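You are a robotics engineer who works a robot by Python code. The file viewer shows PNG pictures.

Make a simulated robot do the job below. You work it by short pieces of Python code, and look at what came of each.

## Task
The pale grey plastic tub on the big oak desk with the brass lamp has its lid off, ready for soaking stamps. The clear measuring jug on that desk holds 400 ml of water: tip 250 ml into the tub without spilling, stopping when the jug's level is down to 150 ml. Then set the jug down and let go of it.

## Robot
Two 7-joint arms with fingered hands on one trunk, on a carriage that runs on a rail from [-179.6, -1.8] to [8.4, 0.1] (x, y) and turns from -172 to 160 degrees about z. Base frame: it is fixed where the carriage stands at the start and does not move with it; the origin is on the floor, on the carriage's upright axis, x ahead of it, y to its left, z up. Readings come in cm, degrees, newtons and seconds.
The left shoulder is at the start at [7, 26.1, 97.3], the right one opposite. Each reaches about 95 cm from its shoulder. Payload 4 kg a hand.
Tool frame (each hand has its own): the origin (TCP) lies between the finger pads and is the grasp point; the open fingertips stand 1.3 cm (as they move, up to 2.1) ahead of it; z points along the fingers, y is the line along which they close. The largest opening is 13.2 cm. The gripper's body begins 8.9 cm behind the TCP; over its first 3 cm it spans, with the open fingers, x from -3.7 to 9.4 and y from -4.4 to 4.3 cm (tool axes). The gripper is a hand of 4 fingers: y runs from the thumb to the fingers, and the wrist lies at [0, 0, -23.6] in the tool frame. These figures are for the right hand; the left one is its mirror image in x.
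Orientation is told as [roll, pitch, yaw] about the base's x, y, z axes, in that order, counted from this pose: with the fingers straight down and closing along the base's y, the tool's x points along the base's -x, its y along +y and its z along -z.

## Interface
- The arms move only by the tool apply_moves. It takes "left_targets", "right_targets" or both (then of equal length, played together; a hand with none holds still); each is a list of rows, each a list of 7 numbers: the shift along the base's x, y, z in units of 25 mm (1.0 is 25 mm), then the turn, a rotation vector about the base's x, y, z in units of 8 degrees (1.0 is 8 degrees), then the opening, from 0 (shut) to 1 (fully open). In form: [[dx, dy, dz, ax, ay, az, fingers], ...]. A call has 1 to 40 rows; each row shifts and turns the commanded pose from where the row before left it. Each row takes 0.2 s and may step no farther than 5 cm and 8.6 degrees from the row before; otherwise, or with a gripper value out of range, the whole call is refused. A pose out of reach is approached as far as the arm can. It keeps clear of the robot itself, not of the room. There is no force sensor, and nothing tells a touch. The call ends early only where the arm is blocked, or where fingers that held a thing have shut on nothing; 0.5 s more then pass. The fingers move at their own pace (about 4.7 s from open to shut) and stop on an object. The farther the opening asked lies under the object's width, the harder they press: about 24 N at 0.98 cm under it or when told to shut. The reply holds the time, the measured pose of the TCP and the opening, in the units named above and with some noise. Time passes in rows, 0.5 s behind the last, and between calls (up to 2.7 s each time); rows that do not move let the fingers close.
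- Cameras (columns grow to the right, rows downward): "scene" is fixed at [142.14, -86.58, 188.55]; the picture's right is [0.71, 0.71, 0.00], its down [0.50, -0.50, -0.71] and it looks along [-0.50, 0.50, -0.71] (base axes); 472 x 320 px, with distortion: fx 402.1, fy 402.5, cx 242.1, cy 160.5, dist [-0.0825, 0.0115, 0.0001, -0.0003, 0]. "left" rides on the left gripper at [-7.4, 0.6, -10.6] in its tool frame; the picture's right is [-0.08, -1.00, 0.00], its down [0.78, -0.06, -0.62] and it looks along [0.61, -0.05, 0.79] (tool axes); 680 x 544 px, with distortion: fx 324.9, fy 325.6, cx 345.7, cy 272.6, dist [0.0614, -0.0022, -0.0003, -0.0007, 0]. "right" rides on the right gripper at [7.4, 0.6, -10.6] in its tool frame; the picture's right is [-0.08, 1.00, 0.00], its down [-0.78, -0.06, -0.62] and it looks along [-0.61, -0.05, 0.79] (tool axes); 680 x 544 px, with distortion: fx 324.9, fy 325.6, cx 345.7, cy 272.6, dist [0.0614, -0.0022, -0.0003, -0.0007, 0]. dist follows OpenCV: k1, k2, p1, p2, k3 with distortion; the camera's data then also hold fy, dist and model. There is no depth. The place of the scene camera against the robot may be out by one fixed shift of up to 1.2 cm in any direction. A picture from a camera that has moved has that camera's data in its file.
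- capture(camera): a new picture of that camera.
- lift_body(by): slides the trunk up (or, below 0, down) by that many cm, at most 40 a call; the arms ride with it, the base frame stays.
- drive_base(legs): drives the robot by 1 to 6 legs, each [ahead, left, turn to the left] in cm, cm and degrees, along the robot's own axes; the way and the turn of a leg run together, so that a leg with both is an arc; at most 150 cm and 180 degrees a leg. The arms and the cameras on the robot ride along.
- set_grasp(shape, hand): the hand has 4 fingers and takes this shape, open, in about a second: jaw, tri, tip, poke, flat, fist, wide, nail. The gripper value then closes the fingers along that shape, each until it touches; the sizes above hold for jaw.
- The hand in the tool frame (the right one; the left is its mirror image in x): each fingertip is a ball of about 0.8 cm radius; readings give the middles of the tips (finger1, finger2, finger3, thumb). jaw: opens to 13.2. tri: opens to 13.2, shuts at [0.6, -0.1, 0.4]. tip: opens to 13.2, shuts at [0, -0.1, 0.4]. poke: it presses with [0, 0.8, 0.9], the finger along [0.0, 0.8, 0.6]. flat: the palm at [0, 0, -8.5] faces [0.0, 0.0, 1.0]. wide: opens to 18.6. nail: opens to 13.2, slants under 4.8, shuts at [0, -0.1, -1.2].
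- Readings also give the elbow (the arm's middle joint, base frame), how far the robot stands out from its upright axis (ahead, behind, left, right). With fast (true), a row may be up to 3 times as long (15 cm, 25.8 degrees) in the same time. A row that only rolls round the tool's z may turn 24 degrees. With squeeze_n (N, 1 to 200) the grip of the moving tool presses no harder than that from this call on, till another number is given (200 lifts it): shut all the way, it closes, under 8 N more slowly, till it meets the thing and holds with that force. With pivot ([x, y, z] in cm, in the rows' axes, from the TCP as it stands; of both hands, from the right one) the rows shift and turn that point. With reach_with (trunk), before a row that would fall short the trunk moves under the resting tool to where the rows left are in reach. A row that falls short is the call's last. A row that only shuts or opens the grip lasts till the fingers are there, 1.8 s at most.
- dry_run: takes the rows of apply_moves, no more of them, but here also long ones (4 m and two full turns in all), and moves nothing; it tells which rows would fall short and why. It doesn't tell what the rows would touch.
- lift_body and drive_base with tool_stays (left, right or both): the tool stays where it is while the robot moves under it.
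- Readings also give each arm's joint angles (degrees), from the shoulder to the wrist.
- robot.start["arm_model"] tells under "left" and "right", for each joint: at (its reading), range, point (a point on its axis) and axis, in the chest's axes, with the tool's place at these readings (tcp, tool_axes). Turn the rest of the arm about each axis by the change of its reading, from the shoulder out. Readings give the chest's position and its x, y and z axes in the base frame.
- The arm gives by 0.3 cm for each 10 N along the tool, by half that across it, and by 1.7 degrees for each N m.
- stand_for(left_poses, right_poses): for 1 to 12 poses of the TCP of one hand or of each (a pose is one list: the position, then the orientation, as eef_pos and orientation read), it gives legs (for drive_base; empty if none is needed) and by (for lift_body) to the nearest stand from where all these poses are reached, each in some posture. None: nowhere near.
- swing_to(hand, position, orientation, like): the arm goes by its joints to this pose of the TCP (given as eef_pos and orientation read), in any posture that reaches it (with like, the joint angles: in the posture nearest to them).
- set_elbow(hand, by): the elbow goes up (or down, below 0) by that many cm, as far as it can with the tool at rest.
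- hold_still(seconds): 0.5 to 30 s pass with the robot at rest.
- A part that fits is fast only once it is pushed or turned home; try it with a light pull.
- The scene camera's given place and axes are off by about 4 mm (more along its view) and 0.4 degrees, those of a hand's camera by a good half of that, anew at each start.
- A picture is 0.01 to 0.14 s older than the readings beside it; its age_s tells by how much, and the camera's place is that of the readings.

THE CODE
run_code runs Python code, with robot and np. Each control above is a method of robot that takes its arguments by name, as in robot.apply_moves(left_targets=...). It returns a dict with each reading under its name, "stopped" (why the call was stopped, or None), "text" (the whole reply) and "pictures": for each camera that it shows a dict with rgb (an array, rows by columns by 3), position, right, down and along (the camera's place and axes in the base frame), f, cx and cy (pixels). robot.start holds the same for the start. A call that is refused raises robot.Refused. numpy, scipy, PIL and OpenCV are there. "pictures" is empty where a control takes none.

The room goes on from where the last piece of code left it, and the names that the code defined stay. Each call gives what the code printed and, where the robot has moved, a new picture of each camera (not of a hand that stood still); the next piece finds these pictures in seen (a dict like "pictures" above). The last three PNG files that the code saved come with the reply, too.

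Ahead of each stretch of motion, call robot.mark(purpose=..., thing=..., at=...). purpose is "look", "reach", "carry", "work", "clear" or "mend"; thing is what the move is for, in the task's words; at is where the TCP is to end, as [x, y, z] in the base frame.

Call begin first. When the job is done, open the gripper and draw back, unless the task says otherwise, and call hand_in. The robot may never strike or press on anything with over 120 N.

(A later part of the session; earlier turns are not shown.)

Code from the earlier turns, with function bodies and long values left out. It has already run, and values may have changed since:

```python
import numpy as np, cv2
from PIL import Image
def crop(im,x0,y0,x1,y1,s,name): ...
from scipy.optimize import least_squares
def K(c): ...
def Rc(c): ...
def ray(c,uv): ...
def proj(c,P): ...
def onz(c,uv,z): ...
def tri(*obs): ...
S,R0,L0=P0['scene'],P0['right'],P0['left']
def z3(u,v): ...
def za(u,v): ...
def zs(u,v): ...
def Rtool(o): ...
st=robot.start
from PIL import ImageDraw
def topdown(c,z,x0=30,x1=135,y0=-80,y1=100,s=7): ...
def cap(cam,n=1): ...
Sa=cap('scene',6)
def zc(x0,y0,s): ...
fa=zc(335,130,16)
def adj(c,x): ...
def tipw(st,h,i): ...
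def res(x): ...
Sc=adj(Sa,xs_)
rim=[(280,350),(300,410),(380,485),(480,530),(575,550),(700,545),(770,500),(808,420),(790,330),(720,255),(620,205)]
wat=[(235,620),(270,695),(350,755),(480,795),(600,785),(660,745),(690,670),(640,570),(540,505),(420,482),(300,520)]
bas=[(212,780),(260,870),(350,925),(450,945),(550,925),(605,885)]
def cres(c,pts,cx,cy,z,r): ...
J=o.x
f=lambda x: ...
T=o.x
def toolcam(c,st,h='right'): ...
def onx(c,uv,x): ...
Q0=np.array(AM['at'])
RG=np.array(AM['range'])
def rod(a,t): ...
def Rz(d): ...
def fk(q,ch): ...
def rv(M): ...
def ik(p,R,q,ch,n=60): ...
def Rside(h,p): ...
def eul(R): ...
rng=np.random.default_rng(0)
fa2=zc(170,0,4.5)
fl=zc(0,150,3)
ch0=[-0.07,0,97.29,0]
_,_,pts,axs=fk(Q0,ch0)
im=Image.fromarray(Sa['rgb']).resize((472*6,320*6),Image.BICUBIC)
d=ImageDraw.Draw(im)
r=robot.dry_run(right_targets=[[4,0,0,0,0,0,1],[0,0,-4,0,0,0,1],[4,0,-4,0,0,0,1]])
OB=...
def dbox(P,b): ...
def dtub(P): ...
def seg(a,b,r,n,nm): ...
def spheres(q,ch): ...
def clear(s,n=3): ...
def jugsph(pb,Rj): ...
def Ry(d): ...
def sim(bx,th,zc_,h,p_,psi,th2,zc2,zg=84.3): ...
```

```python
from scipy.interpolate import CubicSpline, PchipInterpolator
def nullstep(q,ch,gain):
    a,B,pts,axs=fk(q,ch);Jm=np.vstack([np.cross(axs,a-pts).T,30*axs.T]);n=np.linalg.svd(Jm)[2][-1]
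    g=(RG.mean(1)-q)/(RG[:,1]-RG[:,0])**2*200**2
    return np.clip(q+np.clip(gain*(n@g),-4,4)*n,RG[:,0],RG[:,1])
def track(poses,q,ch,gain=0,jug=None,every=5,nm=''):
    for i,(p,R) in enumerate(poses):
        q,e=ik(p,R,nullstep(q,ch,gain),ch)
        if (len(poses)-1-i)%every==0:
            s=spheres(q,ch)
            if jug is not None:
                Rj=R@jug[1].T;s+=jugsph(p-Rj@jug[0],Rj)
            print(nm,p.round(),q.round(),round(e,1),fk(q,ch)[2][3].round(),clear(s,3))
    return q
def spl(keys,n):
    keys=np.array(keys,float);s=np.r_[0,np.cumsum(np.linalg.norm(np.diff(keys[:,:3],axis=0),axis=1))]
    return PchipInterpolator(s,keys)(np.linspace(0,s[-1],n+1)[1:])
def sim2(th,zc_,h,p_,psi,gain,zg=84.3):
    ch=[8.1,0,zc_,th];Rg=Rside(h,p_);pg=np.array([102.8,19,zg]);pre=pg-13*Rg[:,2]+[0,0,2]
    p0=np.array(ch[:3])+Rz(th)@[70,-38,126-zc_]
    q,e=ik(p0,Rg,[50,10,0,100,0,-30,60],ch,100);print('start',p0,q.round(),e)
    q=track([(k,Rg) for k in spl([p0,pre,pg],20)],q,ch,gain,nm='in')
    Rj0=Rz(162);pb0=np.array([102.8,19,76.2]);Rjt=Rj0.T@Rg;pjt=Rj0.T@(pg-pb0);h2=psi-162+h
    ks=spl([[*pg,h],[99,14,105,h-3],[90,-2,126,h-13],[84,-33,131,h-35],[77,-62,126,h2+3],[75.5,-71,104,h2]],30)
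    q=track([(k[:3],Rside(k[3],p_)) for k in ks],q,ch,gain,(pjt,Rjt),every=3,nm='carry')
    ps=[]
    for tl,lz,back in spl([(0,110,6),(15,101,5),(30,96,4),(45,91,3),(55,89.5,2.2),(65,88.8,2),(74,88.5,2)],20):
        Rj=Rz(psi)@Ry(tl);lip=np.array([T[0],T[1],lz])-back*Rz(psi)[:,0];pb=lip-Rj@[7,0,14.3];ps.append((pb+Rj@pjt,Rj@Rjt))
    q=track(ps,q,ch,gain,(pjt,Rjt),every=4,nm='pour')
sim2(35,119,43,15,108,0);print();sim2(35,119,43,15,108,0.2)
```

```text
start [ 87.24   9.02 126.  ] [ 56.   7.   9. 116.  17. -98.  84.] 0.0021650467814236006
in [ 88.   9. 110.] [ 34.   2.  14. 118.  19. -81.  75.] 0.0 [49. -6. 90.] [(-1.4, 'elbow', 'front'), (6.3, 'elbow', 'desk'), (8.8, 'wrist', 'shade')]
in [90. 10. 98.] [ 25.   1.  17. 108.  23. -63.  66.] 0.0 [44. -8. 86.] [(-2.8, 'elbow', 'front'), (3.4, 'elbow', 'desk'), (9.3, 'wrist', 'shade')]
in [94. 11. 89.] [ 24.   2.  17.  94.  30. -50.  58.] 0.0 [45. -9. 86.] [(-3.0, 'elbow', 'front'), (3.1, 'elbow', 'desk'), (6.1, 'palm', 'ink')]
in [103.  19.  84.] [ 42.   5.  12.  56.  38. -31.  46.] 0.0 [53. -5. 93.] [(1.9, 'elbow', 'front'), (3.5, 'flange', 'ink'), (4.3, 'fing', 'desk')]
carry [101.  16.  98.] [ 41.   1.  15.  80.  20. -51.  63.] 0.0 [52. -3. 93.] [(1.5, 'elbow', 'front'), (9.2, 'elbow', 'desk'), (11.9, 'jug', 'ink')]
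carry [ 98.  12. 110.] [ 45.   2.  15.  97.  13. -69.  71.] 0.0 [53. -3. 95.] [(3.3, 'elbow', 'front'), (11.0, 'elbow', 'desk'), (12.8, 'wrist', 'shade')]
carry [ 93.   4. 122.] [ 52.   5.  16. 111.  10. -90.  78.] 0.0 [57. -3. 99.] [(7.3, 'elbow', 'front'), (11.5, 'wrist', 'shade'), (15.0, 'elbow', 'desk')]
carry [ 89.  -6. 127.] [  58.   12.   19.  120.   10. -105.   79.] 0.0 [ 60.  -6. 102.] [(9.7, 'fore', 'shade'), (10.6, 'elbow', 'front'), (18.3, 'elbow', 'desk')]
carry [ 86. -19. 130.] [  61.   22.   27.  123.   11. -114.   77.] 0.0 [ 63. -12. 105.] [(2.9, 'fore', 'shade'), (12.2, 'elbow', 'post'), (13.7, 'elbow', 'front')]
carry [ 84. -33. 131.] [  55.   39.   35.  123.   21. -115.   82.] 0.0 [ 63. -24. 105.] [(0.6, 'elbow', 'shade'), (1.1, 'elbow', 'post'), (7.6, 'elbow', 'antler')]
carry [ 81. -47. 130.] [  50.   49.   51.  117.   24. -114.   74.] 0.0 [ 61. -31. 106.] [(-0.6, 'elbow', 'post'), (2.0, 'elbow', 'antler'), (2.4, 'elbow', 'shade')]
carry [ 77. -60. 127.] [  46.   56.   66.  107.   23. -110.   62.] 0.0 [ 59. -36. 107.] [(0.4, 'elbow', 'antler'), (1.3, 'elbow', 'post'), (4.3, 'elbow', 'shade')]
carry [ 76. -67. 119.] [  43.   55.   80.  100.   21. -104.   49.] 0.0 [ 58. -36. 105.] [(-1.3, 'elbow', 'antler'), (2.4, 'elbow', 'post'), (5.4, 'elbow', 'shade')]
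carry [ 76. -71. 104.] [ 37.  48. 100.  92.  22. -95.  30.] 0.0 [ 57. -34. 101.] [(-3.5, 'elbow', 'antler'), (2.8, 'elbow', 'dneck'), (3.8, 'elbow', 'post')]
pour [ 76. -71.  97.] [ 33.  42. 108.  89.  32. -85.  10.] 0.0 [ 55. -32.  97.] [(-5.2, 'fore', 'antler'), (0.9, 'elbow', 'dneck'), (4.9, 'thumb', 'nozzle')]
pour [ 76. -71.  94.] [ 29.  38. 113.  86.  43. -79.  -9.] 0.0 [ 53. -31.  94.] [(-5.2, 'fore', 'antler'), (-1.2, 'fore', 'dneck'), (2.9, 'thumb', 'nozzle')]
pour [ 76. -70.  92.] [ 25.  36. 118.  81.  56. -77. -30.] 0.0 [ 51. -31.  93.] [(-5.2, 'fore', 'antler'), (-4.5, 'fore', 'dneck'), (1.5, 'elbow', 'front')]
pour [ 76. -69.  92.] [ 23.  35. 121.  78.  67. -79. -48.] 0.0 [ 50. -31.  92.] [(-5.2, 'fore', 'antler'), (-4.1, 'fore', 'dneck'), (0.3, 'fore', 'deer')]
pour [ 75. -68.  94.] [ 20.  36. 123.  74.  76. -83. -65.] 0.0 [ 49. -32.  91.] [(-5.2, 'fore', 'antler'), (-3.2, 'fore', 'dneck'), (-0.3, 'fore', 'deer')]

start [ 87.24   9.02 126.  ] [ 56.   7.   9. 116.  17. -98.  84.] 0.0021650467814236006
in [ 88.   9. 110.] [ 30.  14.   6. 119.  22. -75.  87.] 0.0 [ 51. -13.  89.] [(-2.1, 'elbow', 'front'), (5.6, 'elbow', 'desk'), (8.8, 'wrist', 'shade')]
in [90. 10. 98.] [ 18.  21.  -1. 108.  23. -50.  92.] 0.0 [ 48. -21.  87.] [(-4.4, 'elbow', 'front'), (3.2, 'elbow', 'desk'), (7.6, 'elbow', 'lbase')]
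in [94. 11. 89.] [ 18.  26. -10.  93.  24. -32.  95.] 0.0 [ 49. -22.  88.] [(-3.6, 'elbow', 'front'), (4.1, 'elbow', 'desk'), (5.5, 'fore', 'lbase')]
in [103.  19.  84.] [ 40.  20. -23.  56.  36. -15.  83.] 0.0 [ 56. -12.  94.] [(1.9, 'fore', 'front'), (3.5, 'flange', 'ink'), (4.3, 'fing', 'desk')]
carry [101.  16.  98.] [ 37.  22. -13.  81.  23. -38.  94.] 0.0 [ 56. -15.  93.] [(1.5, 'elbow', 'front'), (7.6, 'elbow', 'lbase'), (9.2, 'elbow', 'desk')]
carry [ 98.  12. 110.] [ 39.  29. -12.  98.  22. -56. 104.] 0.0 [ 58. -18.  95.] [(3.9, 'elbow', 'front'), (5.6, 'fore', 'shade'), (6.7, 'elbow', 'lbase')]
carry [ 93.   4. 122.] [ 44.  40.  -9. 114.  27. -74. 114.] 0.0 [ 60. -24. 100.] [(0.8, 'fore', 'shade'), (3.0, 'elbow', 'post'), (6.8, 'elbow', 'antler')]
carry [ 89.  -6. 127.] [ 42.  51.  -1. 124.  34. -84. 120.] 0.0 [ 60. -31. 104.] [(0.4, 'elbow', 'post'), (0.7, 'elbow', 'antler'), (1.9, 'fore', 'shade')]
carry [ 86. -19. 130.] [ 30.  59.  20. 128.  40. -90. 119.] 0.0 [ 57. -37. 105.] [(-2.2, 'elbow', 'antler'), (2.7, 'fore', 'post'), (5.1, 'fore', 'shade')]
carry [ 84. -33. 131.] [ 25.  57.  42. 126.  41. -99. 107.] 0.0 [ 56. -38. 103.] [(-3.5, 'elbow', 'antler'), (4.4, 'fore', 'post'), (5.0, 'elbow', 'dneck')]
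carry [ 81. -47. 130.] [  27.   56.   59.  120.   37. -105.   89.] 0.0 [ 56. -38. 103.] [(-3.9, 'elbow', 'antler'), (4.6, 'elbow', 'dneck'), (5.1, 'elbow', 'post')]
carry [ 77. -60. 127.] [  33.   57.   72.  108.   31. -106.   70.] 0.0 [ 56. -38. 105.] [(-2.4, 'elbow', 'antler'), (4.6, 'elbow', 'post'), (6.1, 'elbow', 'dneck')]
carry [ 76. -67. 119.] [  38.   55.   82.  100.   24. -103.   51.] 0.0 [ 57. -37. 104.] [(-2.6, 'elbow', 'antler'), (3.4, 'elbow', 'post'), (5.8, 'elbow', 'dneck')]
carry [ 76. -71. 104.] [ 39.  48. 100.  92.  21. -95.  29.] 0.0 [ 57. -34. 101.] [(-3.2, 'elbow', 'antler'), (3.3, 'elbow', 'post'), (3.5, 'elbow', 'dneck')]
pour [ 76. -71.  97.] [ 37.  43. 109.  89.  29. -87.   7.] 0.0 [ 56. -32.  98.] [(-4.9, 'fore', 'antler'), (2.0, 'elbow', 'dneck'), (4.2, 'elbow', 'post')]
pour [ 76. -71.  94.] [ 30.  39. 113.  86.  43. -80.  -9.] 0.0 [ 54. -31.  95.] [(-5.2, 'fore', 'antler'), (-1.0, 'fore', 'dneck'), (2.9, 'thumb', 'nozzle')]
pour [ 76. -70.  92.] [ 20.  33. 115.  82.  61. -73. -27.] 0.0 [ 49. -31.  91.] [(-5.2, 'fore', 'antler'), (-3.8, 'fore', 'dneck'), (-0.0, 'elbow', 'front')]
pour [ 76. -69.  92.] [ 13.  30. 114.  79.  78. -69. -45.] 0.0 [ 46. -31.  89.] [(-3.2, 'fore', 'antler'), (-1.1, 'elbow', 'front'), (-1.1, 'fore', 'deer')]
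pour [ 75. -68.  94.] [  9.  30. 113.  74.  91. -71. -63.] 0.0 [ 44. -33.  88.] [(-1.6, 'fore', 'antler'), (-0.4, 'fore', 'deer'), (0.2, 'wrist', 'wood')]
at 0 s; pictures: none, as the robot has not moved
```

```python
def show(r):
    global st
    st=r
    for k in ['stopped','time_s','right_eef_pos','right_orientation','right_gripper_width','right_fingertips','right_joint angles','right_elbow','robot x, y, heading','chest position']: print(k,r.get(k))
def chest(r):
    a=np.array(r['chest axes'])[0];return list(r['chest position'])+[np.degrees(np.arctan2(a[1],a[0]))]
robot.mark(purpose='reach',thing='clear measuring jug',at=[102,18.3,84.4])
r=robot.lift_body(by=28);print(r['stopped'])
r=robot.drive_base(legs=[[5.3,0.05,0],[0,0,50]]);show(r);print(r['text'])
```

```text
None
stopped None
time_s 7.2
right_eef_pos [59.27, 11.67, 145.6]
right_orientation [0.1, 0.1, 49.3]
right_gripper_width 13.19
right_fingertips [[2.31, 7.39, 0.51], [-0.06, 7.44, 0.48], [-2.33, 7.35, 0.51], [0.04, -7.47, 0.38]]
right_joint angles [-11.1, 146.6, 29.4, 73.4, -36.7, 109.2, 104.5]
right_elbow [50.1, -17.66, 156.22]
robot x, y, heading [5.1, -0.09, 49.0]
chest position [5.23, -0.07, 125.31]
time_s: 7.2
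left_eef_pos: [36.87, 59.38, 137.95]
left_orientation: [0.1, -0.2, 49.3]
left_gripper_width: 13.17
left_shape: jaw
left_fingertips: [[-2.32, 7.36, 0.51], [0.02, 7.45, 0.53], [2.35, 7.34, 0.48], [0.02, -7.59, 0.43]]
left_joint angles: [125.7, 3.1, -122.7, 18.3, -50.6, 115.0, -76.4]
left_elbow: [11.07, 45.77, 145.7]
right_eef_pos: [59.27, 11.67, 145.6]
right_orientation: [0.1, 0.1, 49.3]
right_gripper_width: 13.19
right_shape: jaw
right_fingertips: [[2.31, 7.39, 0.51], [-0.06, 7.44, 0.48], [-2.33, 7.35, 0.51], [0.04, -7.47, 0.38]]
right_joint angles: [-11.1, 146.6, 29.4, 73.4, -36.7, 109.2, 104.5]
right_elbow: [50.1, -17.66, 156.22]
trunk travel left (down, up): [-73.0, 21.0]
robot x, y, heading: [5.1, -0.09, 49.0]
stands out: [75.7, 144.9, 162.7, 53.4]
chest position: [5.23, -0.07, 125.31]
chest axes: [[0.652, 0.7582, 0.0001], [-0.7582, 0.652, 0.0009], [0.0006, -0.0007, 1.0]]
at 7 s; pictures: scene, right, left
```

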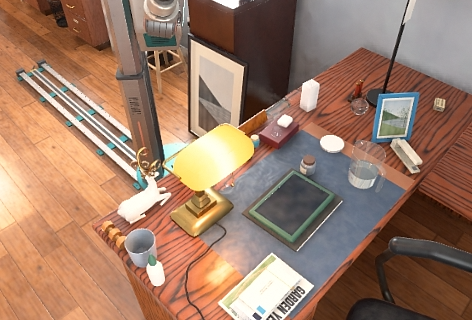

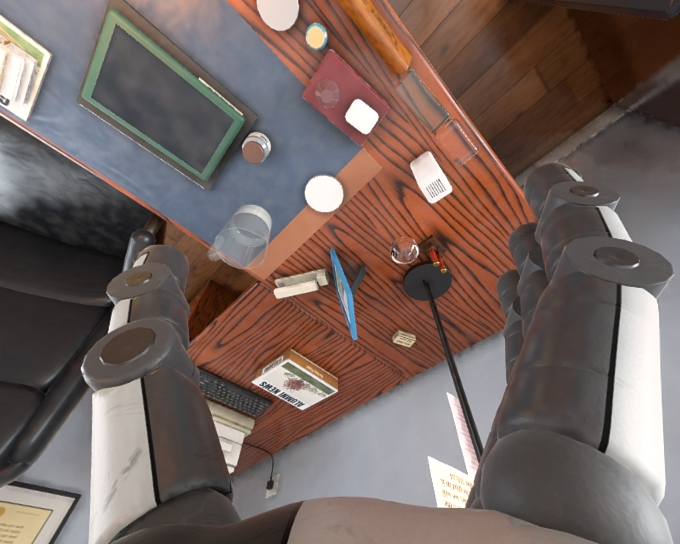

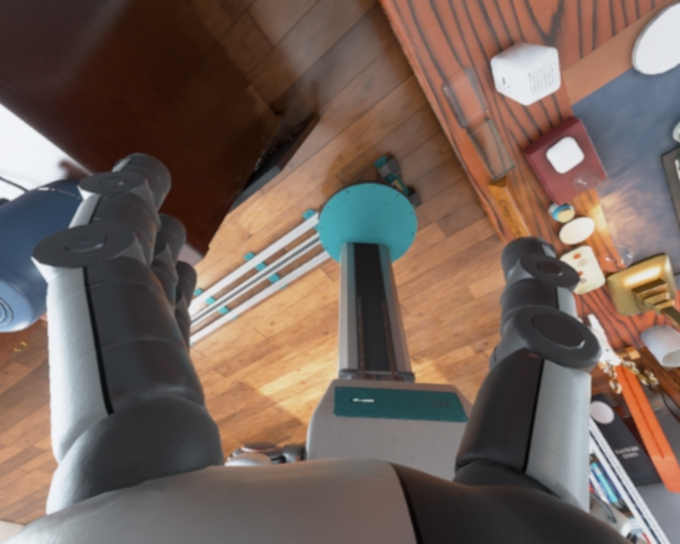

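```python
R1=cap('right',4)
def circ(c,z,r,n=72): 
    a=np.linspace(0,2*np.pi,n+1);return np.c_[c[0]+r*np.cos(a),c[1]+r*np.sin(a),np.full(n+1,z)]
def over(c,curves,box,s,name,dots=True):
    x0,y0,x1,y1=box;im=Image.fromarray(c['rgb'][y0:y1,x0:x1]).resize((int((x1-x0)*s),int((y1-y0)*s)),Image.BICUBIC);d=ImageDraw.Draw(im)
    cols=[(0,255,0),(255,0,255),(255,255,0),(0,255,255),(255,0,0),(0,0,255)]
    for i,P in enumerate(curves):
        P=np.atleast_2d(P);P=P[(P-c['position'])@c['along']>.5]
        if len(P)==0: continue
        u=(proj(c,P)-[x0,y0]+.5)*s-.5
        for a in u: d.ellipse([a[0]-1.3,a[1]-1.3,a[0]+1.3,a[1]+1.3],fill=cols[i%6])
    im.save(name)
e=Rz(162)[:,0]
over(R1,[circ(J,J[2],J[3]),circ(J,J[4],J[5]),circ(J,76.5,J[6]),np.array([[J[0],J[1],J[2]]+e*t for t in np.arange(-9,8)])],(195,190,290,285),11,'a.png')
print('ink top',tri((Sc,zs(476,535)),(R1,(253,151))))
print('sign top',tri((R0,(380+340/4,100+208/4)),(L0,(380+750/4,20+803/4))))
ch=chest(st);p,R,pts,axs=fk(st['right_joint angles'],ch);print(p,st['right_eef_pos'])
Rg=Rside(43,16);pg=np.array([102.8,19,84])-1.1*Rg[:,2]
for g in (0,.3):
    q,e=ik(pg,Rg,[45,25,10,55,30,-30,55],ch,100)
    p1=pg-9*Rg[:,2]+[0,0,10]
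    q=track([(k,Rg) for k in spl([pg,pg-7*Rg[:,2]+[0,0,1],p1],20)],q,ch,g,every=4)
```

```text
ink top (array([85.25,  8.6 , 82.37]), [0.09, 0.09])
sign top (array([ 53.39, -16.78,  80.39]), [0.32, 0.32])
[ 59.22  11.65 145.7 ] [59.27, 11.67, 145.6]
 [99. 16. 85.] [ 20.  21.  17.  72.  46. -28.  56.] 0.0 [ 50. -10.  94.] [(2.5, 'elbow', 'front'), (2.6, 'palm', 'ink'), (4.6, 'fing', 'tablet')]
 [97. 14. 87.] [ 15.  20.  19.  81.  42. -32.  60.] 0.0 [ 48. -12.  93.] [(1.2, 'elbow', 'front'), (3.6, 'palm', 'ink'), (4.9, 'fing', 'tablet')]
 [96. 13. 89.] [ 14.  19.  21.  86.  39. -36.  64.] 0.0 [ 47. -12.  92.] [(0.9, 'elbow', 'front'), (5.9, 'palm', 'ink'), (6.9, 'fing', 'tablet')]
 [96. 13. 93.] [ 14.  19.  22.  91.  36. -40.  67.] 0.0 [ 47. -12.  92.] [(0.9, 'elbow', 'front'), (8.5, 'elbow', 'desk'), (9.2, 'palm', 'ink')]
 [96. 12. 97.] [ 15.  20.  23.  96.  34. -46.  71.] 0.0 [ 48. -12.  93.] [(1.2, 'elbow', 'front'), (8.9, 'elbow', 'desk'), (12.1, 'wrist', 'shade')]
 [99. 16. 85.] [ 18.  26.   9.  72.  45. -23.  65.] 0.0 [ 51. -12.  95.] [(2.6, 'palm', 'ink'), (3.0, 'elbow', 'front'), (4.6, 'fing', 'tablet')]
 [97. 14. 87.] [ 12.  28.   9.  80.  39. -24.  75.] 0.0 [ 49. -16.  94.] [(2.4, 'elbow', 'front'), (3.6, 'palm', 'ink'), (4.9, 'fing', 'tablet')]
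 [96. 13. 89.] [ 10.  29.   8.  85.  35. -26.  82.] 0.0 [ 49. -18.  94.] [(2.5, 'elbow', 'front'), (5.9, 'palm', 'ink'), (6.9, 'fing', 'tablet')]
 [96. 13. 93.] [  8.  31.   8.  91.  32. -29.  88.] 0.0 [ 50. -19.  95.] [(3.0, 'elbow', 'front'), (9.2, 'palm', 'ink'), (10.0, 'fing', 'tablet')]
 [96. 12. 97.] [  8.  34.   9.  96.  30. -33.  94.] 0.0 [ 51. -20.  96.] [(4.0, 'elbow', 'front'), (9.9, 'elbow', 'lbase'), (10.1, 'fore', 'shade')]
at 7 s; pictures: a.png
```

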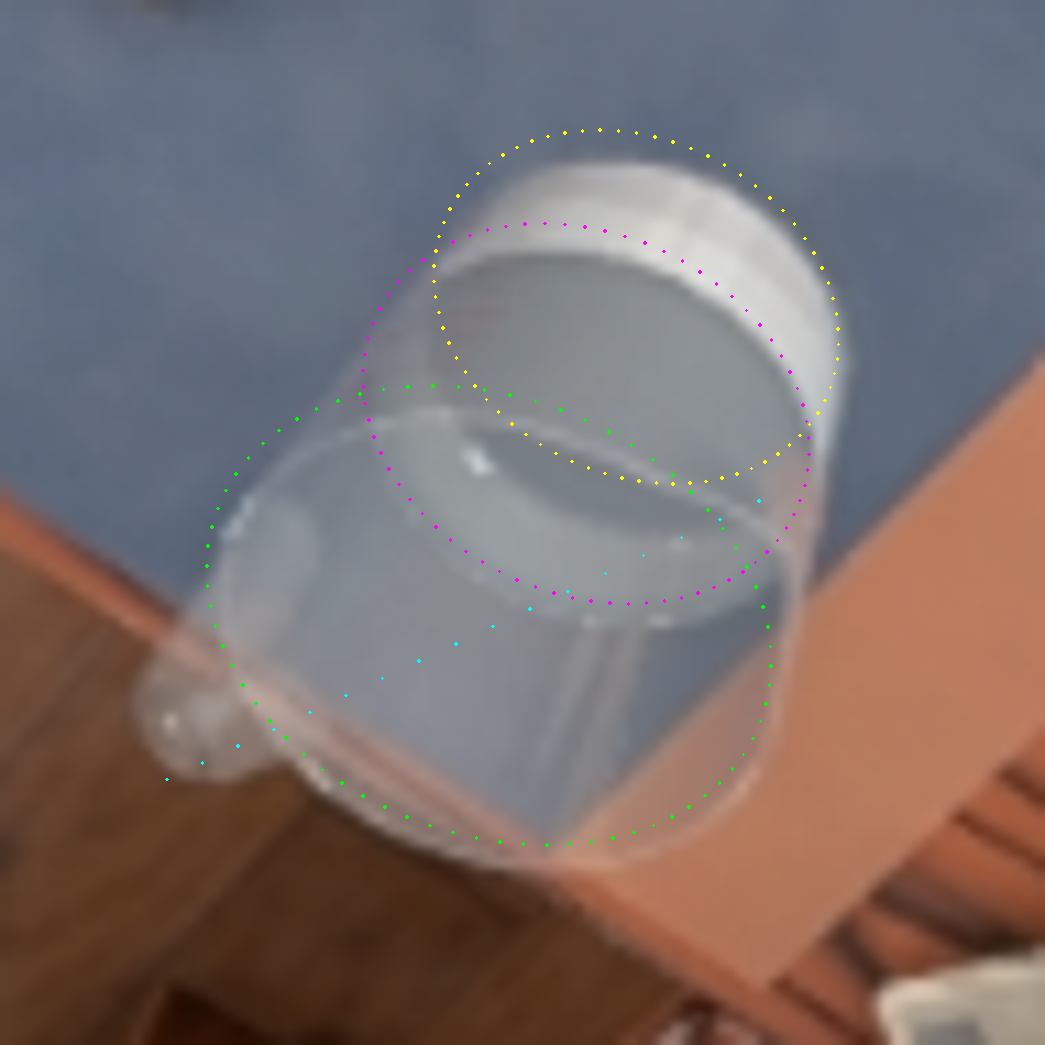

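```python
f1=zc(195,190,11)
rim1=[f1(*p) for p in [(218,590),(235,520),(290,455),(360,425),(440,413),(520,423),(600,450),(775,720),(748,785),(690,838),(600,868),(500,865),(400,835),(320,780),(255,705)]]
wat1=[f1(*p) for p in [(440,275),(500,253),(570,251),(660,275),(740,330),(795,405),(770,580),(700,617),(620,626),(540,610),(460,565),(405,500),(378,430)]]
bas1=[f1(*p) for p in [(500,195),(560,165),(630,160),(710,182),(780,230),(825,290),(846,360)]]
def f(x):
    r=[]
    for c,a,b,d in [(Sc,[fa(*p) for p in rim],[fa(*p) for p in wat],[fa(*p) for p in bas]),(R1,rim1,wat1,bas1)]:
        r+=cres(c,a,x[0],x[1],x[2],x[3])+cres(c,b,x[0],x[1],x[4],x[5])+cres(c,d,x[0],x[1],x[7],x[6])
    return r
o=least_squares(f,list(J[:7])+[76.5]);print(o.x,np.std(o.fun));J=o.x
for nm,p in [('spout',onz(R1,f1(795,565),J[2])),('spout',onz(Sc,fa(355,175),J[2])),('bend',tri((Sc,fa(780,680)),(R1,f1(185,715)))[0]),('tip',tri((Sc,fa(680,960)),(R1,f1(275,545)))[0])]:
    v=p[:2]-J[:2];print(nm,p,np.hypot(*v),np.degrees(np.arctan2(v[1],v[0])))
```

```text
[103.05  19.28  90.53   5.92  81.79   5.11   4.66  76.18] 0.25813042126671865
spout [96.89 22.65 90.53] 7.019850508142219 151.26147863100485
spout [96.24 21.27 90.53] 7.096664547488154 163.7050192521082
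bend [111.04  15.85  88.78] 8.699252650026576 -23.186647248761574
tip [111.54  15.52  80.55] 9.28376425847996 -23.903876243600024
at 7 s; pictures: none, as the robot has not moved
```

```python
Rg=Rside(45,16);pg=np.array([J[0],J[1],84])-1.1*Rg[:,2]
p1=pg-9*Rg[:,2]+[0,0,16]
qa=np.array(st['right_joint angles']);pa=np.array(st['right_eef_pos'])
def swingcheck(qa,qb,ch,v=True):
    pa=fk(qa,ch)[0];pb=fk(qb,ch)[0];u=(pb-pa)/np.linalg.norm(pb-pa);m=0;cl=99
    for t in np.linspace(0,1,11):
        q=qa+(qb-qa)*t;p,R,pts,_=fk(q,ch);s=np.clip((p-pa)@u,0,np.linalg.norm(pb-pa));dv=np.linalg.norm(p-pa-s*u);m=max(m,dv);c=clear(spheres(q,ch),2);cl=min(cl,c[0][0])
        if v: print(round(t,1),p.round(),round(dv),pts[3].round(),c)
    return m,cl
qb,e=ik(p1,Rg,[15,25,20,100,35,-45,80],ch,100);print(p1,qb,e)
print(swingcheck(qa,qb,ch))
for pp in [p1,p1+[-5,-5,0],p1+[-8,-12,10],p1+[-12,-20,22],p1+[-15,-30,25]]:
  for seed in ([15,25,20,100,35,-45,80],[0,50,10,100,30,-30,110],[30,5,40,100,35,-60,50]):
    qb,e=ik(pp,Rg,seed,ch,100);print(pp.round(),qb.round(),round(e,2),swingcheck(qa,qb,ch,False))
```

```text
[ 96.18  12.41 102.78] [ 15.75  28.38  18.51  99.62  35.95 -49.38  79.85] 0.0006040459064866791
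0.0 [ 59.  12. 146.] 0 [ 50. -18. 156.] [(34.1, 'upper', 'shade'), (36.3, 'upper', 'antler')]
0.1 [ 62.  13. 147.] 3 [ 53. -23. 152.] [(31.2, 'upper', 'shade'), (34.7, 'upper', 'post')]
0.2 [ 66.  14. 150.] 8 [ 56. -28. 146.] [(26.4, 'elbow', 'shade'), (30.0, 'elbow', 'post')]
0.3 [ 71.  13. 153.] 14 [ 58. -31. 140.] [(19.7, 'elbow', 'shade'), (23.1, 'elbow', 'post')]
0.4 [ 78.   9. 156.] 21 [ 59. -33. 133.] [(12.9, 'elbow', 'shade'), (15.9, 'elbow', 'post')]
0.5 [ 86.   3. 155.] 28 [ 60. -34. 125.] [(7.0, 'elbow', 'shade'), (8.8, 'elbow', 'post')]
0.6 [ 94.  -2. 149.] 32 [ 60. -33. 118.] [(0.7, 'fore', 'shade'), (3.2, 'elbow', 'post')]
0.7 [101.  -4. 139.] 32 [ 59. -30. 110.] [(-3.3, 'fore', 'shade'), (0.9, 'fore', 'post')]
0.8 [104.  -3. 127.] 26 [ 57. -26. 104.] [(-2.2, 'fore', 'shade'), (4.4, 'fore', 'post')]
0.9 [102.   3. 113.] 15 [ 54. -21.  99.] [(3.2, 'fore', 'shade'), (7.4, 'elbow', 'front')]
1.0 [ 96.  12. 103.] 0 [ 51. -15.  95.] [(3.5, 'elbow', 'front'), (10.4, 'fore', 'shade')]
(np.float64(32.02679683806832), -3.3)
[ 96.  12. 103.] [ 16.  28.  19. 100.  36. -49.  80.] 0.0 (np.float64(32.02679683806832), -3.3)
[ 96.  12. 103.] [  7.  49.   1.  99.  30. -31. 110.] 0.0 (np.float64(22.5815994913767), -4.0)
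[ 96.  12. 103.] [ 31.   9.  39.  99.  30. -67.  54.] 0.01 (np.float64(44.09898829167621), -4.0)
[ 91.   7. 103.] [  4.  28.  25. 112.  38. -52.  82.] 0.02 (np.float64(27.889141195070398), -2.3)
[ 91.   7. 103.] [ -9.  48.  13. 111.  29. -32. 112.] 0.01 (np.float64(18.582070039055058), -1.6)
[ 91.   7. 103.] [ 23.   7.  43. 111.  34. -73.  55.] 0.0 (np.float64(40.5061040624126), -2.2)
[ 88.   0. 113.] [ -0.  35.  38. 125.  47. -65.  88.] 0.02 (np.float64(26.505704922765812), 0.7)
[ 88.   0. 113.] [-28.  56.  37. 124.  43. -38. 113.] 0.0 (np.float64(17.023292790546257), 0.1)
[ 88.   0. 113.] [ 26.  16.  48. 123.  39. -91.  65.] 0.01 (np.float64(39.427291391780564), 0.3)
[ 84.  -8. 125.] [ -0.  46.  57. 131.  63. -81.  94.] 0.0 (np.float64(30.133067990497185), 1.4)
[ 84.  -8. 125.] [-38.  56.  71. 131.  68. -54. 105.] 0.0 (np.float64(21.113216614136498), 3.7)
[ 84.  -8. 125.] [  35.   31.   53.  129.   49. -111.   76.] 0.02 (np.float64(41.65087639730286), 0.6)
[ 81. -18. 128.] [-10.  49.  80. 128.  79. -88.  89.] 0.0 (np.float64(34.96127019919278), -1.9)
[ 81. -18. 128.] [-49.  50.  94. 128.  89. -60.  91.] 0.0 (np.float64(26.487131639842783), 7.1)
[ 81. -18. 128.] [  26.   43.   70.  127.   67. -115.   81.] 0.0 (np.float64(43.3804957306363), 1.0)
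at 7 s; pictures: none, as the robot has not moved
```

```python
res_=[]
for x in (76,80,84):
 for y in (14,19):
  for z in (108,116,124):
   for seed in ([-10,25,20,130,35,-60,80],[-25,40,20,130,30,-50,110],[10,15,20,130,25,-80,80]):
    pp=np.array([x,y,z],float);qb,e=ik(pp,Rg,seed,ch,100)
    if e<.1:
        m,cl=swingcheck(qa,qb,ch,False);res_.append((cl,round(m),pp,qb.round(),fk(qb,ch)[2][3].round()))
for a in sorted(res_,key=lambda a:-a[0]):
    if a[1]<24: print(a)
```

```text
(2.4, 14, array([ 76.,  14., 116.]), array([  2.,  46.,   6., 141.,  17., -68., 127.]), array([ 53., -26., 100.]))
(2.4, 13, array([ 76.,  14., 124.]), array([  2.,  73.,   6., 142.,  25., -64., 150.]), array([ 59., -32., 115.]))
(2.3, 16, array([ 80.,  14., 116.]), array([  4.,  48.,   7., 135.,  21., -64., 125.]), array([ 54., -26., 101.]))
(1.6, 20, array([ 76.,  14., 116.]), array([ 12.,  25.,  12., 141.,  18., -81., 104.]), array([ 48., -15.,  93.]))
(1.3, 22, array([ 80.,  14., 116.]), array([ 14.,  27.,  14., 135.,  22., -77., 102.]), array([ 50., -15.,  94.]))
(1.3, 17, array([ 80.,  14., 124.]), array([ 13.,  61.,   5., 136.,  30., -68., 134.]), array([ 59., -28., 109.]))
(1.3, 18, array([ 84.,  14., 124.]), array([ 15.,  63.,   3., 129.,  32., -62., 131.]), array([ 60., -28., 110.]))
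(1.2, 21, array([ 76.,  14., 124.]), array([ 23.,  38.,   8., 142.,  25., -89., 116.]), array([ 56., -16., 100.]))
(1.2, 16, array([ 76.,  19., 116.]), array([ 13.,  43.,  -6., 137.,  11., -71., 129.]), array([ 55., -21.,  99.]))
(1.2, 17, array([ 84.,  14., 116.]), array([  6.,  50.,   7., 128.,  24., -59., 123.]), array([ 55., -26., 102.]))
(1.0, 14, array([ 76.,  14., 108.]), array([ -6.,  35.,   6., 137.,   9., -58., 119.]), array([ 46., -26.,  95.]))
(1.0, 23, array([ 80.,  14., 124.]), array([ 25.,  36.,  10., 135.,  27., -86., 110.]), array([ 57., -15., 100.]))
(0.9, 17, array([ 76.,  19., 124.]), array([ 27.,  55., -12., 138.,  22., -78., 137.]), array([ 61., -22., 107.]))
(0.9, 17, array([ 80.,  19., 116.]), array([ 14.,  45.,  -5., 130.,  15., -66., 127.]), array([ 56., -22., 100.]))
(0.7, 23, array([ 76.,  14., 116.]), array([ 19.,  13.,  16., 141.,  16., -88.,  91.]), array([46., -7., 92.]))
(0.7, 15, array([ 76.,  19., 108.]), array([  3.,  33.,  -3., 132.,   4., -61., 121.]), array([ 48., -21.,  94.]))
(0.6, 18, array([ 80.,  19., 124.]), array([ 27.,  56., -10., 132.,  24., -72., 134.]), array([ 61., -22., 108.]))
(0.5, 16, array([ 80.,  14., 108.]), array([ -3.,  38.,   7., 131.,  14., -55., 118.]), array([ 48., -26.,  96.]))
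(0.5, 22, array([ 80.,  19., 116.]), array([ 20.,  23.,   6., 130.,  15., -77., 103.]), array([ 51., -10.,  94.]))
(0.5, 20, array([ 84.,  19., 124.]), array([ 29.,  57., -10., 125.,  27., -67., 131.]), array([ 61., -22., 109.]))
(0.4, 23, array([ 76.,  19., 124.]), array([ 31.,  29.,  -0., 137.,  17., -91., 112.]), array([56., -9., 99.]))
(0.3, 19, array([ 76.,  14., 108.]), array([  2.,  16.,  13., 138.,  15., -68.,  96.]), array([ 41., -15.,  90.]))
(0.3, 23, array([ 76.,  14., 108.]), array([  8.,   6.,  19., 138.,  16., -74.,  84.]), array([38., -9., 89.]))
(0.3, 21, array([ 76.,  19., 116.]), array([ 18.,  21.,   4., 137.,  11., -81., 105.]), array([ 49., -10.,  93.]))
(0.3, 19, array([ 84.,  19., 116.]), array([ 17.,  47.,  -4., 124.,  19., -61., 125.]), array([ 57., -22., 102.]))
(0.2, 21, array([ 80.,  14., 108.]), array([  6.,  19.,  15., 132.,  19., -66.,  95.]), array([ 43., -15.,  91.]))
(-0.0, 17, array([ 80.,  19., 108.]), array([  6.,  35.,  -2., 126.,   8., -57., 120.]), array([ 50., -21.,  95.]))
(-0.2, 23, array([ 76.,  19., 108.]), array([ 12.,   3.,  12., 133.,   8., -72.,  86.]), array([39., -5., 90.]))
(-0.4, 17, array([ 84.,  14., 108.]), array([  0.,  40.,   7., 124.,  18., -51., 116.]), array([ 50., -25.,  97.]))
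(-0.7, 20, array([ 76.,  19., 108.]), array([  8.,  13.,   7., 133.,   8., -68.,  97.]), array([ 41., -11.,  90.]))
(-1.1, 22, array([ 80.,  19., 108.]), array([ 11.,  16.,   9., 127.,  12., -65.,  96.]), array([ 44., -11.,  91.]))
(-1.5, 18, array([ 84.,  19., 108.]), array([  9.,  38.,  -1., 120.,  13., -53., 119.]), array([ 52., -21.,  97.]))
at 7 s; pictures: none, as the robot has not moved
```

```python
import time
OB['post']=([69,-35.2,76],[73,-32,111])
swingcheck(qa,np.array([2,46,6,141,17,-68,127.]),ch)
t0=time.time();res_=[]
while time.time()-t0<20:
    qb=rng.uniform([-40,10,-30,100,-30,-70,60],[25,60,50,138,50,10,140])
    p,R,pts,_=fk(qb,ch)
    if p[2]<100 or p[0]<60: continue
    m,cl=swingcheck(qa,qb,ch,False)
    if m<19: res_.append((cl,round(m),p.round(),R[:,2].round(2),qb.round(),pts[3].round(),round(np.degrees(np.linalg.norm(rv(R@Rg.T))))))
for a in sorted(res_,key=lambda a:-a[0])[:20]: print(a)
print(len(res_))
```

```text
0.0 [ 59.  12. 146.] 0 [ 50. -18. 156.] [(34.1, 'upper', 'shade'), (36.3, 'upper', 'antler')]
0.1 [ 62.  15. 143.] 3 [ 53. -22. 152.] [(31.5, 'upper', 'shade'), (36.1, 'upper', 'post')]
0.2 [ 64.  17. 142.] 6 [ 56. -26. 148.] [(27.8, 'elbow', 'shade'), (32.1, 'elbow', 'post')]
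0.3 [ 66.  19. 143.] 9 [ 58. -29. 142.] [(22.1, 'elbow', 'shade'), (26.0, 'elbow', 'post')]
0.4 [ 69.  20. 144.] 11 [ 59. -32. 136.] [(16.2, 'elbow', 'shade'), (19.8, 'elbow', 'post')]
0.5 [ 73.  19. 144.] 13 [ 60. -33. 130.] [(10.5, 'elbow', 'shade'), (13.7, 'elbow', 'post')]
0.6 [ 77.  17. 142.] 14 [ 60. -34. 124.] [(6.0, 'fore', 'shade'), (8.1, 'elbow', 'post')]
0.7 [ 80.  15. 138.] 15 [ 59. -33. 117.] [(2.5, 'fore', 'shade'), (4.2, 'elbow', 'post')]
0.8 [ 82.  14. 131.] 12 [ 57. -32. 111.] [(3.8, 'fore', 'shade'), (4.0, 'elbow', 'post')]
0.9 [ 80.  13. 124.] 7 [ 55. -30. 105.] [(2.5, 'elbow', 'antler'), (6.3, 'elbow', 'post')]
1.0 [ 76.  14. 116.] 0 [ 53. -26. 100.] [(4.1, 'elbow', 'antler'), (7.1, 'elbow', 'dneck')]
(3.7, 11, array([ 74.,  -5., 156.]), array([0.33, 0.56, 0.76]), array([  2.,  60.,  43., 126.,  17.,  -9., 136.]), array([ 57., -31., 109.]), 67)
(3.5, 12, array([ 74.,   9., 144.]), array([0.38, 0.82, 0.44]), array([  7.,  55.,  28., 137.,  40., -28.,  93.]), array([ 57., -28., 105.]), 54)
(3.4, 12, array([ 70.,  -8., 158.]), array([0.46, 0.43, 0.78]), array([  6.,  59.,  44., 135.,   3., -27.,  65.]), array([ 57., -30., 108.]), 105)
(3.4, 18, array([ 81., -11., 147.]), array([0.71, 0.44, 0.55]), array([  7.,  46.,  48., 134.,  28., -40.,  90.]), array([ 54., -27., 102.]), 56)
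(3.4, 11, array([ 74.,  -5., 154.]), array([0.63, 0.36, 0.69]), array([  4.,  60.,  36., 136., -11., -40.,  89.]), array([ 57., -31., 108.]), 88)
(3.4, 11, array([ 67.,  -5., 158.]), array([0.37, 0.48, 0.79]), array([  5.,  60.,  43., 137.,  -0., -24.,  94.]), array([ 57., -31., 109.]), 91)
(3.4, 15, array([ 75., -12., 154.]), array([0.21, 0.35, 0.91]), array([  8.,  47.,  46., 128.,  49.,   2., 135.]), array([ 55., -27., 102.]), 87)
(3.4, 14, array([ 70., -17., 159.]), array([0.55, 0.05, 0.84]), array([  6.,  58.,  47., 135., -21., -41.,  94.]), array([ 57., -30., 108.]), 99)
(3.3, 8, array([ 69.,  -8., 159.]), array([0.15, 0.51, 0.85]), array([  7.,  58.,  44., 124.,  -2.,   3.,  98.]), array([ 57., -30., 108.]), 100)
(3.2, 10, array([ 71.,  12., 144.]), array([0.2 , 0.82, 0.54]), array([  9.,  54.,  21., 135.,  46., -16., 102.]), array([ 57., -27., 105.]), 58)
(3.2, 11, array([ 78., -11., 152.]), array([0.65, 0.23, 0.73]), array([  6.,  52.,  39., 129., -17., -32., 134.]), array([ 56., -28., 104.]), 69)
(3.2, 8, array([ 74.,   2., 148.]), array([0.51, 0.55, 0.66]), array([  7.,  51.,  27., 135.,  -3., -25., 127.]), array([ 56., -27., 103.]), 60)
(3.1, 15, array([ 72., -17., 151.]), array([0.23, 0.18, 0.96]), array([ 12.,  36.,  50., 133.,  38.,  -1., 117.]), array([ 53., -21.,  97.]), 90)
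(3.1, 11, array([ 74.,  -8., 155.]), array([0.55, 0.24, 0.8 ]), array([  9.,  55.,  34., 131., -25., -32.,  60.]), array([ 57., -28., 106.]), 119)
(3.1, 15, array([ 72.,  -8., 155.]), array([0.31, 0.52, 0.8 ]), array([  6.,  52.,  47., 133.,  38., -13., 112.]), array([ 56., -29., 105.]), 71)
(3.0, 15, array([ 76.,   7., 144.]), array([0.36, 0.76, 0.55]), array([ 10.,  47.,  31., 135.,  49., -26., 120.]), array([ 56., -25., 102.]), 54)
(3.0, 2, array([ 61.,  18., 139.]), array([-0.13,  0.8 ,  0.58]), array([  6.,  59.,   4., 138.,  37.,   8.,  93.]), array([ 57., -29., 107.]), 77)
(3.0, 15, array([ 79., -11., 151.]), array([0.81, 0.16, 0.56]), array([  9.,  56.,  35., 135.,  -9., -55.,  63.]), array([ 57., -28., 107.]), 94)
(3.0, 13, array([ 79.,   5., 143.]), array([0.66, 0.68, 0.33]), array([  8.,  57.,  28., 136.,  23., -45., 122.]), array([ 57., -29., 107.]), 37)
(2.9, 11, array([ 80.,   2., 148.]), array([0.64, 0.55, 0.53]), array([ 10.,  55.,  27., 132.,   8., -36., 104.]), array([ 58., -28., 106.]), 59)
2110
at 7 s; pictures: none, as the robot has not moved
```

```python
pre=pg-7*Rg[:,2]+[0,0,0.5];print(pre)
for L in (14,21):
    c2=[ch[0],ch[1],ch[2]+L,ch[3]];res_=[]
    for off in ([0,0,0],[-4,0,0],[-8,0,2],[-4,0,8],[-8,0,8],[-12,0,8],[-8,-4,8],[-12,0,16]):
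        for seed in ([15,20,20,85,40,-35,60],[8,32,5,90,33,-25,88],[5,45,-10,95,30,-20,115]):
            pp=pre+[0,0,L]+off;qb,e=ik(pp,Rg,seed,c2,100)
            m,cl=swingcheck(qa,qb,c2,False);print(L,off,qb.round(),fk(qb,c2)[2][3].round(),round(m),cl)
```

```text
[97.54 13.77 86.73]
14 [0, 0, 0] [ 16.  22.  19.  79.  48. -32.  57.] [ 49. -12. 107.] 40 -2.2
14 [0, 0, 0] [ 11.  35.  -1.  78.  41. -17.  83.] [ 52. -19. 110.] 32 -0.7
14 [0, 0, 0] [ 11.  41. -11.  75.  26.  -9. 107.] [ 53. -21. 112.] 27 -0.4
14 [-4, 0, 0] [ 11.  17.  21.  88.  42. -34.  60.] [ 45. -13. 105.] 37 -1.1
14 [-4, 0, 0] [  5.  30.   5.  87.  33. -21.  86.] [ 48. -19. 108.] 29 -1.8
14 [-4, 0, 0] [  4.  37.  -5.  84.  18. -13. 110.] [ 50. -22. 110.] 24 -1.6
14 [-8, 0, 2] [  7.  13.  22.  98.  35. -39.  65.] [ 41. -13. 104.] 33 1.4
14 [-8, 0, 2] [  1.  26.   8.  97.  26. -26.  90.] [ 45. -20. 106.] 26 0.4
14 [-8, 0, 2] [ -1.  34.  -1.  94.  12. -19. 113.] [ 47. -24. 108.] 21 -0.3
14 [-4, 0, 8] [ 13.  18.  22.  97.  35. -45.  69.] [ 46. -12. 106.] 34 0.7
14 [-4, 0, 8] [  6.  32.   8.  97.  30. -32.  92.] [ 49. -20. 108.] 27 1.1
14 [-4, 0, 8] [  4.  42.  -3.  95.  19. -23. 114.] [ 52. -24. 112.] 21 1.1
14 [-8, 0, 8] [  9.  14.  23. 105.  31. -47.  71.] [ 43. -12. 104.] 32 2.3
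14 [-8, 0, 8] [  2.  28.  10. 104.  25. -35.  94.] [ 46. -20. 107.] 24 1.4
14 [-8, 0, 8] [ -1.  39.   0. 102.  14. -27. 116.] [ 49. -25. 110.] 19 1.9
14 [-12, 0, 8] [  5.  10.  23. 112.  28. -49.  72.] [ 39. -12. 103.] 29 3.2
14 [-12, 0, 8] [ -2.  24.  11. 111.  20. -37.  95.] [ 43. -21. 105.] 22 3.1
14 [-12, 0, 8] [ -6.  35.   2. 109.   9. -30. 118.] [ 46. -26. 109.] 17 2.4
14 [-8, -4, 8] [  4.  17.  26. 107.  37. -47.  70.] [ 42. -16. 104.] 31 2.1
14 [-8, -4, 8] [ -4.  32.  13. 106.  30. -33.  94.] [ 46. -24. 108.] 23 2.3
14 [-8, -4, 8] [ -8.  43.   4. 104.  16. -23. 118.] [ 48. -29. 112.] 18 2.1
14 [-12, 0, 16] [ 10.  13.  23. 119.  25. -60.  79.] [ 43. -11. 104.] 28 4.1
14 [-12, 0, 16] [  1.  28.  12. 119.  21. -49. 100.] [ 46. -21. 107.] 21 4.5
14 [-12, 0, 16] [ -4.  43.   3. 117.  13. -39. 122.] [ 50. -27. 112.] 16 5.4
21 [0, 0, 0] [ 16.  22.  19.  79.  48. -32.  57.] [ 49. -12. 114.] 40 3.4
21 [0, 0, 0] [ 11.  35.  -1.  78.  41. -17.  83.] [ 52. -19. 117.] 32 2.3
21 [0, 0, 0] [ 11.  41. -11.  75.  26.  -9. 107.] [ 53. -21. 119.] 27 1.4
21 [-4, 0, 0] [ 11.  17.  21.  88.  42. -34.  60.] [ 45. -13. 112.] 37 3.5
21 [-4, 0, 0] [  5.  30.   5.  87.  33. -21.  86.] [ 48. -19. 115.] 29 3.5
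21 [-4, 0, 0] [  4.  37.  -5.  84.  18. -13. 110.] [ 50. -22. 117.] 24 2.2
21 [-8, 0, 2] [  7.  13.  22.  98.  35. -39.  65.] [ 41. -13. 111.] 33 4.3
21 [-8, 0, 2] [  1.  26.   8.  97.  26. -26.  90.] [ 45. -20. 113.] 26 4.6
21 [-8, 0, 2] [ -1.  34.  -1.  94.  12. -19. 113.] [ 47. -24. 115.] 21 4.5
21 [-4, 0, 8] [ 13.  18.  22.  97.  35. -45.  69.] [ 46. -12. 113.] 34 4.9
21 [-4, 0, 8] [  6.  32.   8.  97.  30. -32.  92.] [ 49. -20. 115.] 27 5.0
21 [-4, 0, 8] [  4.  42.  -3.  95.  19. -23. 114.] [ 52. -24. 119.] 21 4.8
21 [-8, 0, 8] [  9.  14.  23. 105.  31. -47.  71.] [ 43. -12. 111.] 32 5.7
21 [-8, 0, 8] [  2.  28.  10. 104.  25. -35.  94.] [ 46. -20. 114.] 24 6.6
21 [-8, 0, 8] [ -1.  39.   0. 102.  14. -27. 116.] [ 49. -25. 117.] 19 5.6
21 [-12, 0, 8] [  5.  10.  23. 112.  28. -49.  72.] [ 39. -12. 110.] 29 7.1
21 [-12, 0, 8] [ -2.  24.  11. 111.  20. -37.  95.] [ 43. -21. 112.] 22 7.0
21 [-12, 0, 8] [ -6.  35.   2. 109.   9. -30. 118.] [ 46. -26. 116.] 17 7.3
21 [-8, -4, 8] [  4.  17.  26. 107.  37. -47.  70.] [ 42. -16. 111.] 31 6.5
21 [-8, -4, 8] [ -4.  32.  13. 106.  30. -33.  94.] [ 46. -24. 115.] 23 6.4
21 [-8, -4, 8] [ -8.  43.   4. 104.  16. -23. 118.] [ 48. -29. 119.] 18 5.6
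21 [-12, 0, 16] [ 10.  13.  23. 119.  25. -60.  79.] [ 43. -11. 111.] 28 7.6
21 [-12, 0, 16] [  1.  28.  12. 119.  21. -49. 100.] [ 46. -21. 114.] 21 8.7
21 [-12, 0, 16] [ -4.  43.   3. 117.  13. -39. 122.] [ 50. -27. 119.] 16 8.7
at 7 s; pictures: none, as the robot has not moved
```

```python
print('frame L',onz(R0,(476,415),109.7),'shade back edge',[onz(R0,(400,417),z) for z in (106,110)],onz(R0,(463,440),108))
OB['shade']=([72.5,-46.3,104.5],[87,-20.7,115.5]);OB['lframe']=([70.7,-46.5,109],[81,-20.3,111]);OB['antler']=([51,-46.5,88],[61,-38.5,99.3])
def spheres(q,ch):
    p,R,pts,axs=fk(q,ch);h=pts[5]-6.5*axs[5]
    s=seg(pts[1],pts[3],5.5,6,'upper')+[(pts[3],7,'elbow'),(pts[4],5,'fore0')]+seg(pts[4],h,3.2,7,'fore')+[(h,5.2,'hous'),(pts[5],4.8,'wrist')]
    W=lambda v:p+R@np.array(v,float)
    s+=[(W([0,0,-18]),3.6,'flange'),(W([0,0,-12]),4.5,'palm'),(W([7.4,.6,-11.5]),3,'cam')]
    s+=seg(W([0,-3.5,-8]),W([0,-6.8,.7]),1.3,5,'thumb')
    for x in (-2.3,2.3): s+=seg(W([x,3.5,-8]),W([x,6.8,.7]),1.3,5,'fing')
    return s
res_=[]
for x in (70,74,78):
 for y in (6,10,14):
  for z in (102,108,114):
   for seed in ([-10,25,20,130,35,-60,80],[-15,35,10,130,20,-50,110]):
    pp=np.array([x,y,z],float);qb,e=ik(pp,Rg,seed,ch,100)
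    if e<.1 and qb[3]<141:
        m,cl=swingcheck(qa,qb,ch,False);res_.append((cl,round(m),pp,qb.round(),fk(qb,ch)[2][3].round()))
for a in sorted(res_,key=lambda a:-a[0])[:14]: print(a)
```

```text
frame L [ 71.68 -21.49 109.7 ] shade back edge [array([ 78.63, -28.94, 106.  ]), array([ 71.11, -29.62, 110.  ])] [ 80.88 -21.18 108.  ]
(3.4, 16, array([ 78.,  14., 114.]), array([  3.,  40.,   8., 137.,  17., -66., 120.]), array([ 51., -24.,  97.]))
(2.7, 20, array([ 78.,  10., 108.]), array([ -1.,  19.,  21., 137.,  23., -66.,  94.]), array([ 41., -19.,  91.]))
(2.3, 18, array([ 74.,  14., 108.]), array([  1.,  14.,  12., 141.,  12., -69.,  96.]), array([ 39., -15.,  89.]))
(2.2, 15, array([ 78.,  14., 108.]), array([ -3.,  34.,   7., 134.,  13., -58., 115.]), array([ 46., -24.,  94.]))
(2.0, 20, array([ 78.,  10., 114.]), array([  5.,  26.,  20., 140.,  25., -75., 101.]), array([ 47., -19.,  93.]))
(1.9, 20, array([ 78.,  14., 108.]), array([  4.,  17.,  15., 135.,  17., -67.,  95.]), array([ 42., -15.,  90.]))
(1.7, 20, array([ 78.,  14., 114.]), array([ 11.,  24.,  13., 138.,  19., -76., 101.]), array([ 47., -15.,  93.]))
(1.4, 14, array([ 74.,  14., 108.]), array([ -6.,  31.,   5., 140.,   8., -61., 116.]), array([ 44., -24.,  93.]))
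(1.4, 15, array([ 78.,  10., 114.]), array([ -6.,  42.,  17., 140.,  23., -63., 119.]), array([ 49., -28.,  98.]))
(1.3, 19, array([ 74.,  14., 102.]), array([ -5.,   8.,  13., 136.,  12., -58.,  90.]), array([ 34., -16.,  88.]))
(1.3, 20, array([ 78.,   6., 108.]), array([ -6.,  22.,  28., 139.,  30., -65.,  93.]), array([ 40., -22.,  91.]))
(1.3, 20, array([ 78.,  10., 102.]), array([ -6.,  14.,  21., 133.,  23., -57.,  88.]), array([ 37., -19.,  89.]))
(1.0, 20, array([ 78.,   6., 102.]), array([-11.,  16.,  27., 135.,  30., -56.,  86.]), array([ 36., -22.,  90.]))
(0.9, 21, array([ 78.,  14., 102.]), array([ -1.,  12.,  15., 130.,  17., -57.,  90.]), array([ 38., -16.,  89.]))
at 7 s; pictures: none, as the robot has not moved
```

```python
L=19
c2=[ch[0],ch[1],ch[2]+L,ch[3]]
pp=pre+[-11,0,13+L];qb,e=ik(pp,Rg,[-3,36,6,114,15,-38,112],c2,100);print(pp,qb);m,cl=swingcheck(qa,qb,c2)
if m<19.5 and cl>5.5:
    robot.mark(purpose='reach',thing='clear measuring jug',at=[float(a) for a in pg])
    r=robot.lift_body(by=L);print(r['stopped'])
    try:
        r=robot.swing_to(hand='right',position=pp.tolist(),orientation=eul(Rg).tolist(),like=qb.tolist())
    except robot.Refused as ex: print('refused',ex)
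    show(r)
```

```text
[ 86.54  13.77 118.73] [ -2.63  36.35   5.57 113.22  16.33 -37.85 112.19]
0.0 [ 59.  12. 165.] 0 [ 50. -18. 175.] [(47.0, 'upper', 'shade'), (48.1, 'upper', 'lframe')]
0.1 [ 63.  13. 163.] 3 [ 54. -22. 171.] [(46.1, 'upper', 'shade'), (47.9, 'upper', 'lframe')]
0.2 [ 67.  15. 162.] 6 [ 56. -26. 166.] [(43.9, 'upper', 'shade'), (46.3, 'upper', 'lframe')]
0.3 [ 71.  16. 161.] 9 [ 59. -30. 160.] [(39.3, 'elbow', 'shade'), (42.8, 'elbow', 'post')]
0.4 [ 76.  15. 161.] 12 [ 60. -32. 153.] [(32.6, 'elbow', 'shade'), (35.9, 'elbow', 'post')]
0.5 [ 81.  14. 159.] 16 [ 60. -34. 146.] [(25.8, 'elbow', 'shade'), (29.0, 'elbow', 'post')]
0.6 [ 86.  12. 155.] 18 [ 59. -34. 139.] [(19.7, 'elbow', 'shade'), (22.3, 'elbow', 'post')]
0.7 [ 90.  10. 148.] 18 [ 57. -33. 132.] [(13.3, 'fore0', 'shade'), (16.6, 'elbow', 'post')]
0.8 [ 92.  10. 139.] 16 [ 55. -31. 125.] [(9.0, 'fore0', 'shade'), (11.7, 'fore0', 'lframe')]
0.9 [ 91.  11. 129.] 10 [ 52. -29. 119.] [(9.0, 'fore0', 'shade'), (9.6, 'fore0', 'lframe')]
1.0 [ 87.  14. 119.] 0 [ 48. -25. 114.] [(11.8, 'fore0', 'lframe'), (13.1, 'fore0', 'shade')]
None
stopped None
time_s 13.9
right_eef_pos [86.64, 13.83, 118.61]
right_orientation [0.3, 74.0, -134.8]
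right_gripper_width 13.2
right_fingertips [[2.31, 7.39, 0.51], [-0.06, 7.44, 0.48], [-2.33, 7.35, 0.51], [0.04, -7.47, 0.38]]
right_joint angles [-4.1, 40.9, 2.6, 112.4, 12.2, -34.9, 120.6]
right_elbow [48.84, -26.72, 115.82]
robot x, y, heading [5.09, -0.09, 49.0]
chest position [5.16, 0.07, 144.17]
at 14 s; pictures: scene, right, left
```

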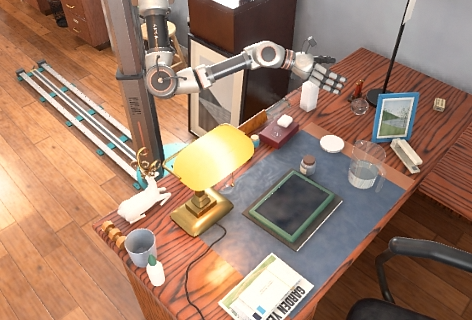

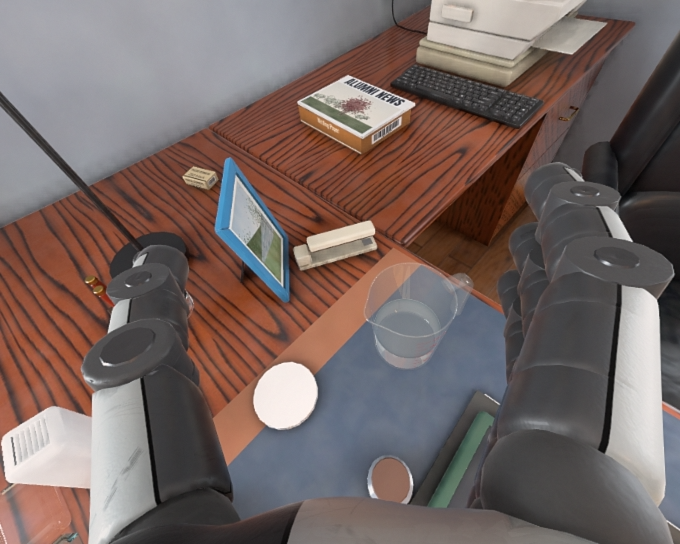

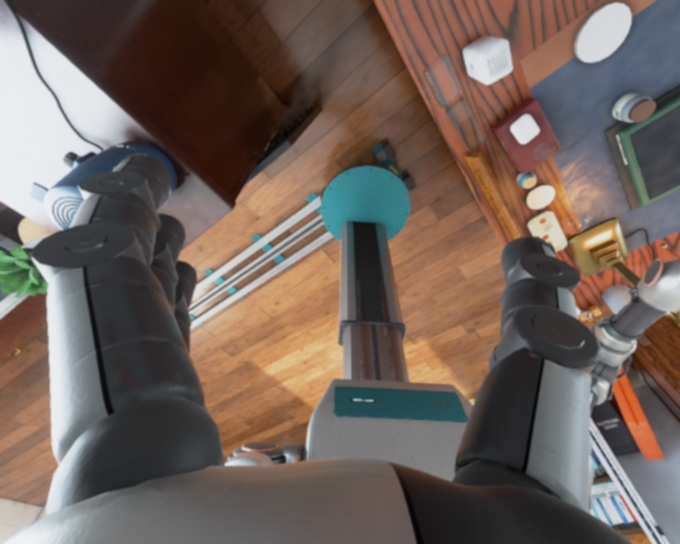

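```python
R2=cap('right',4);st2=st
e=Rz(156.5)[:,0]
over(R2,[circ(J,J[2],J[3]),circ(J,J[4],J[5]),circ(J,J[7],J[6]),np.array([[J[0],J[1],J[2]]+e*t for t in np.arange(-9,8)])],(350,250,485,380),8,'a.png')
```

```text
at 14 s; pictures: a.png
```

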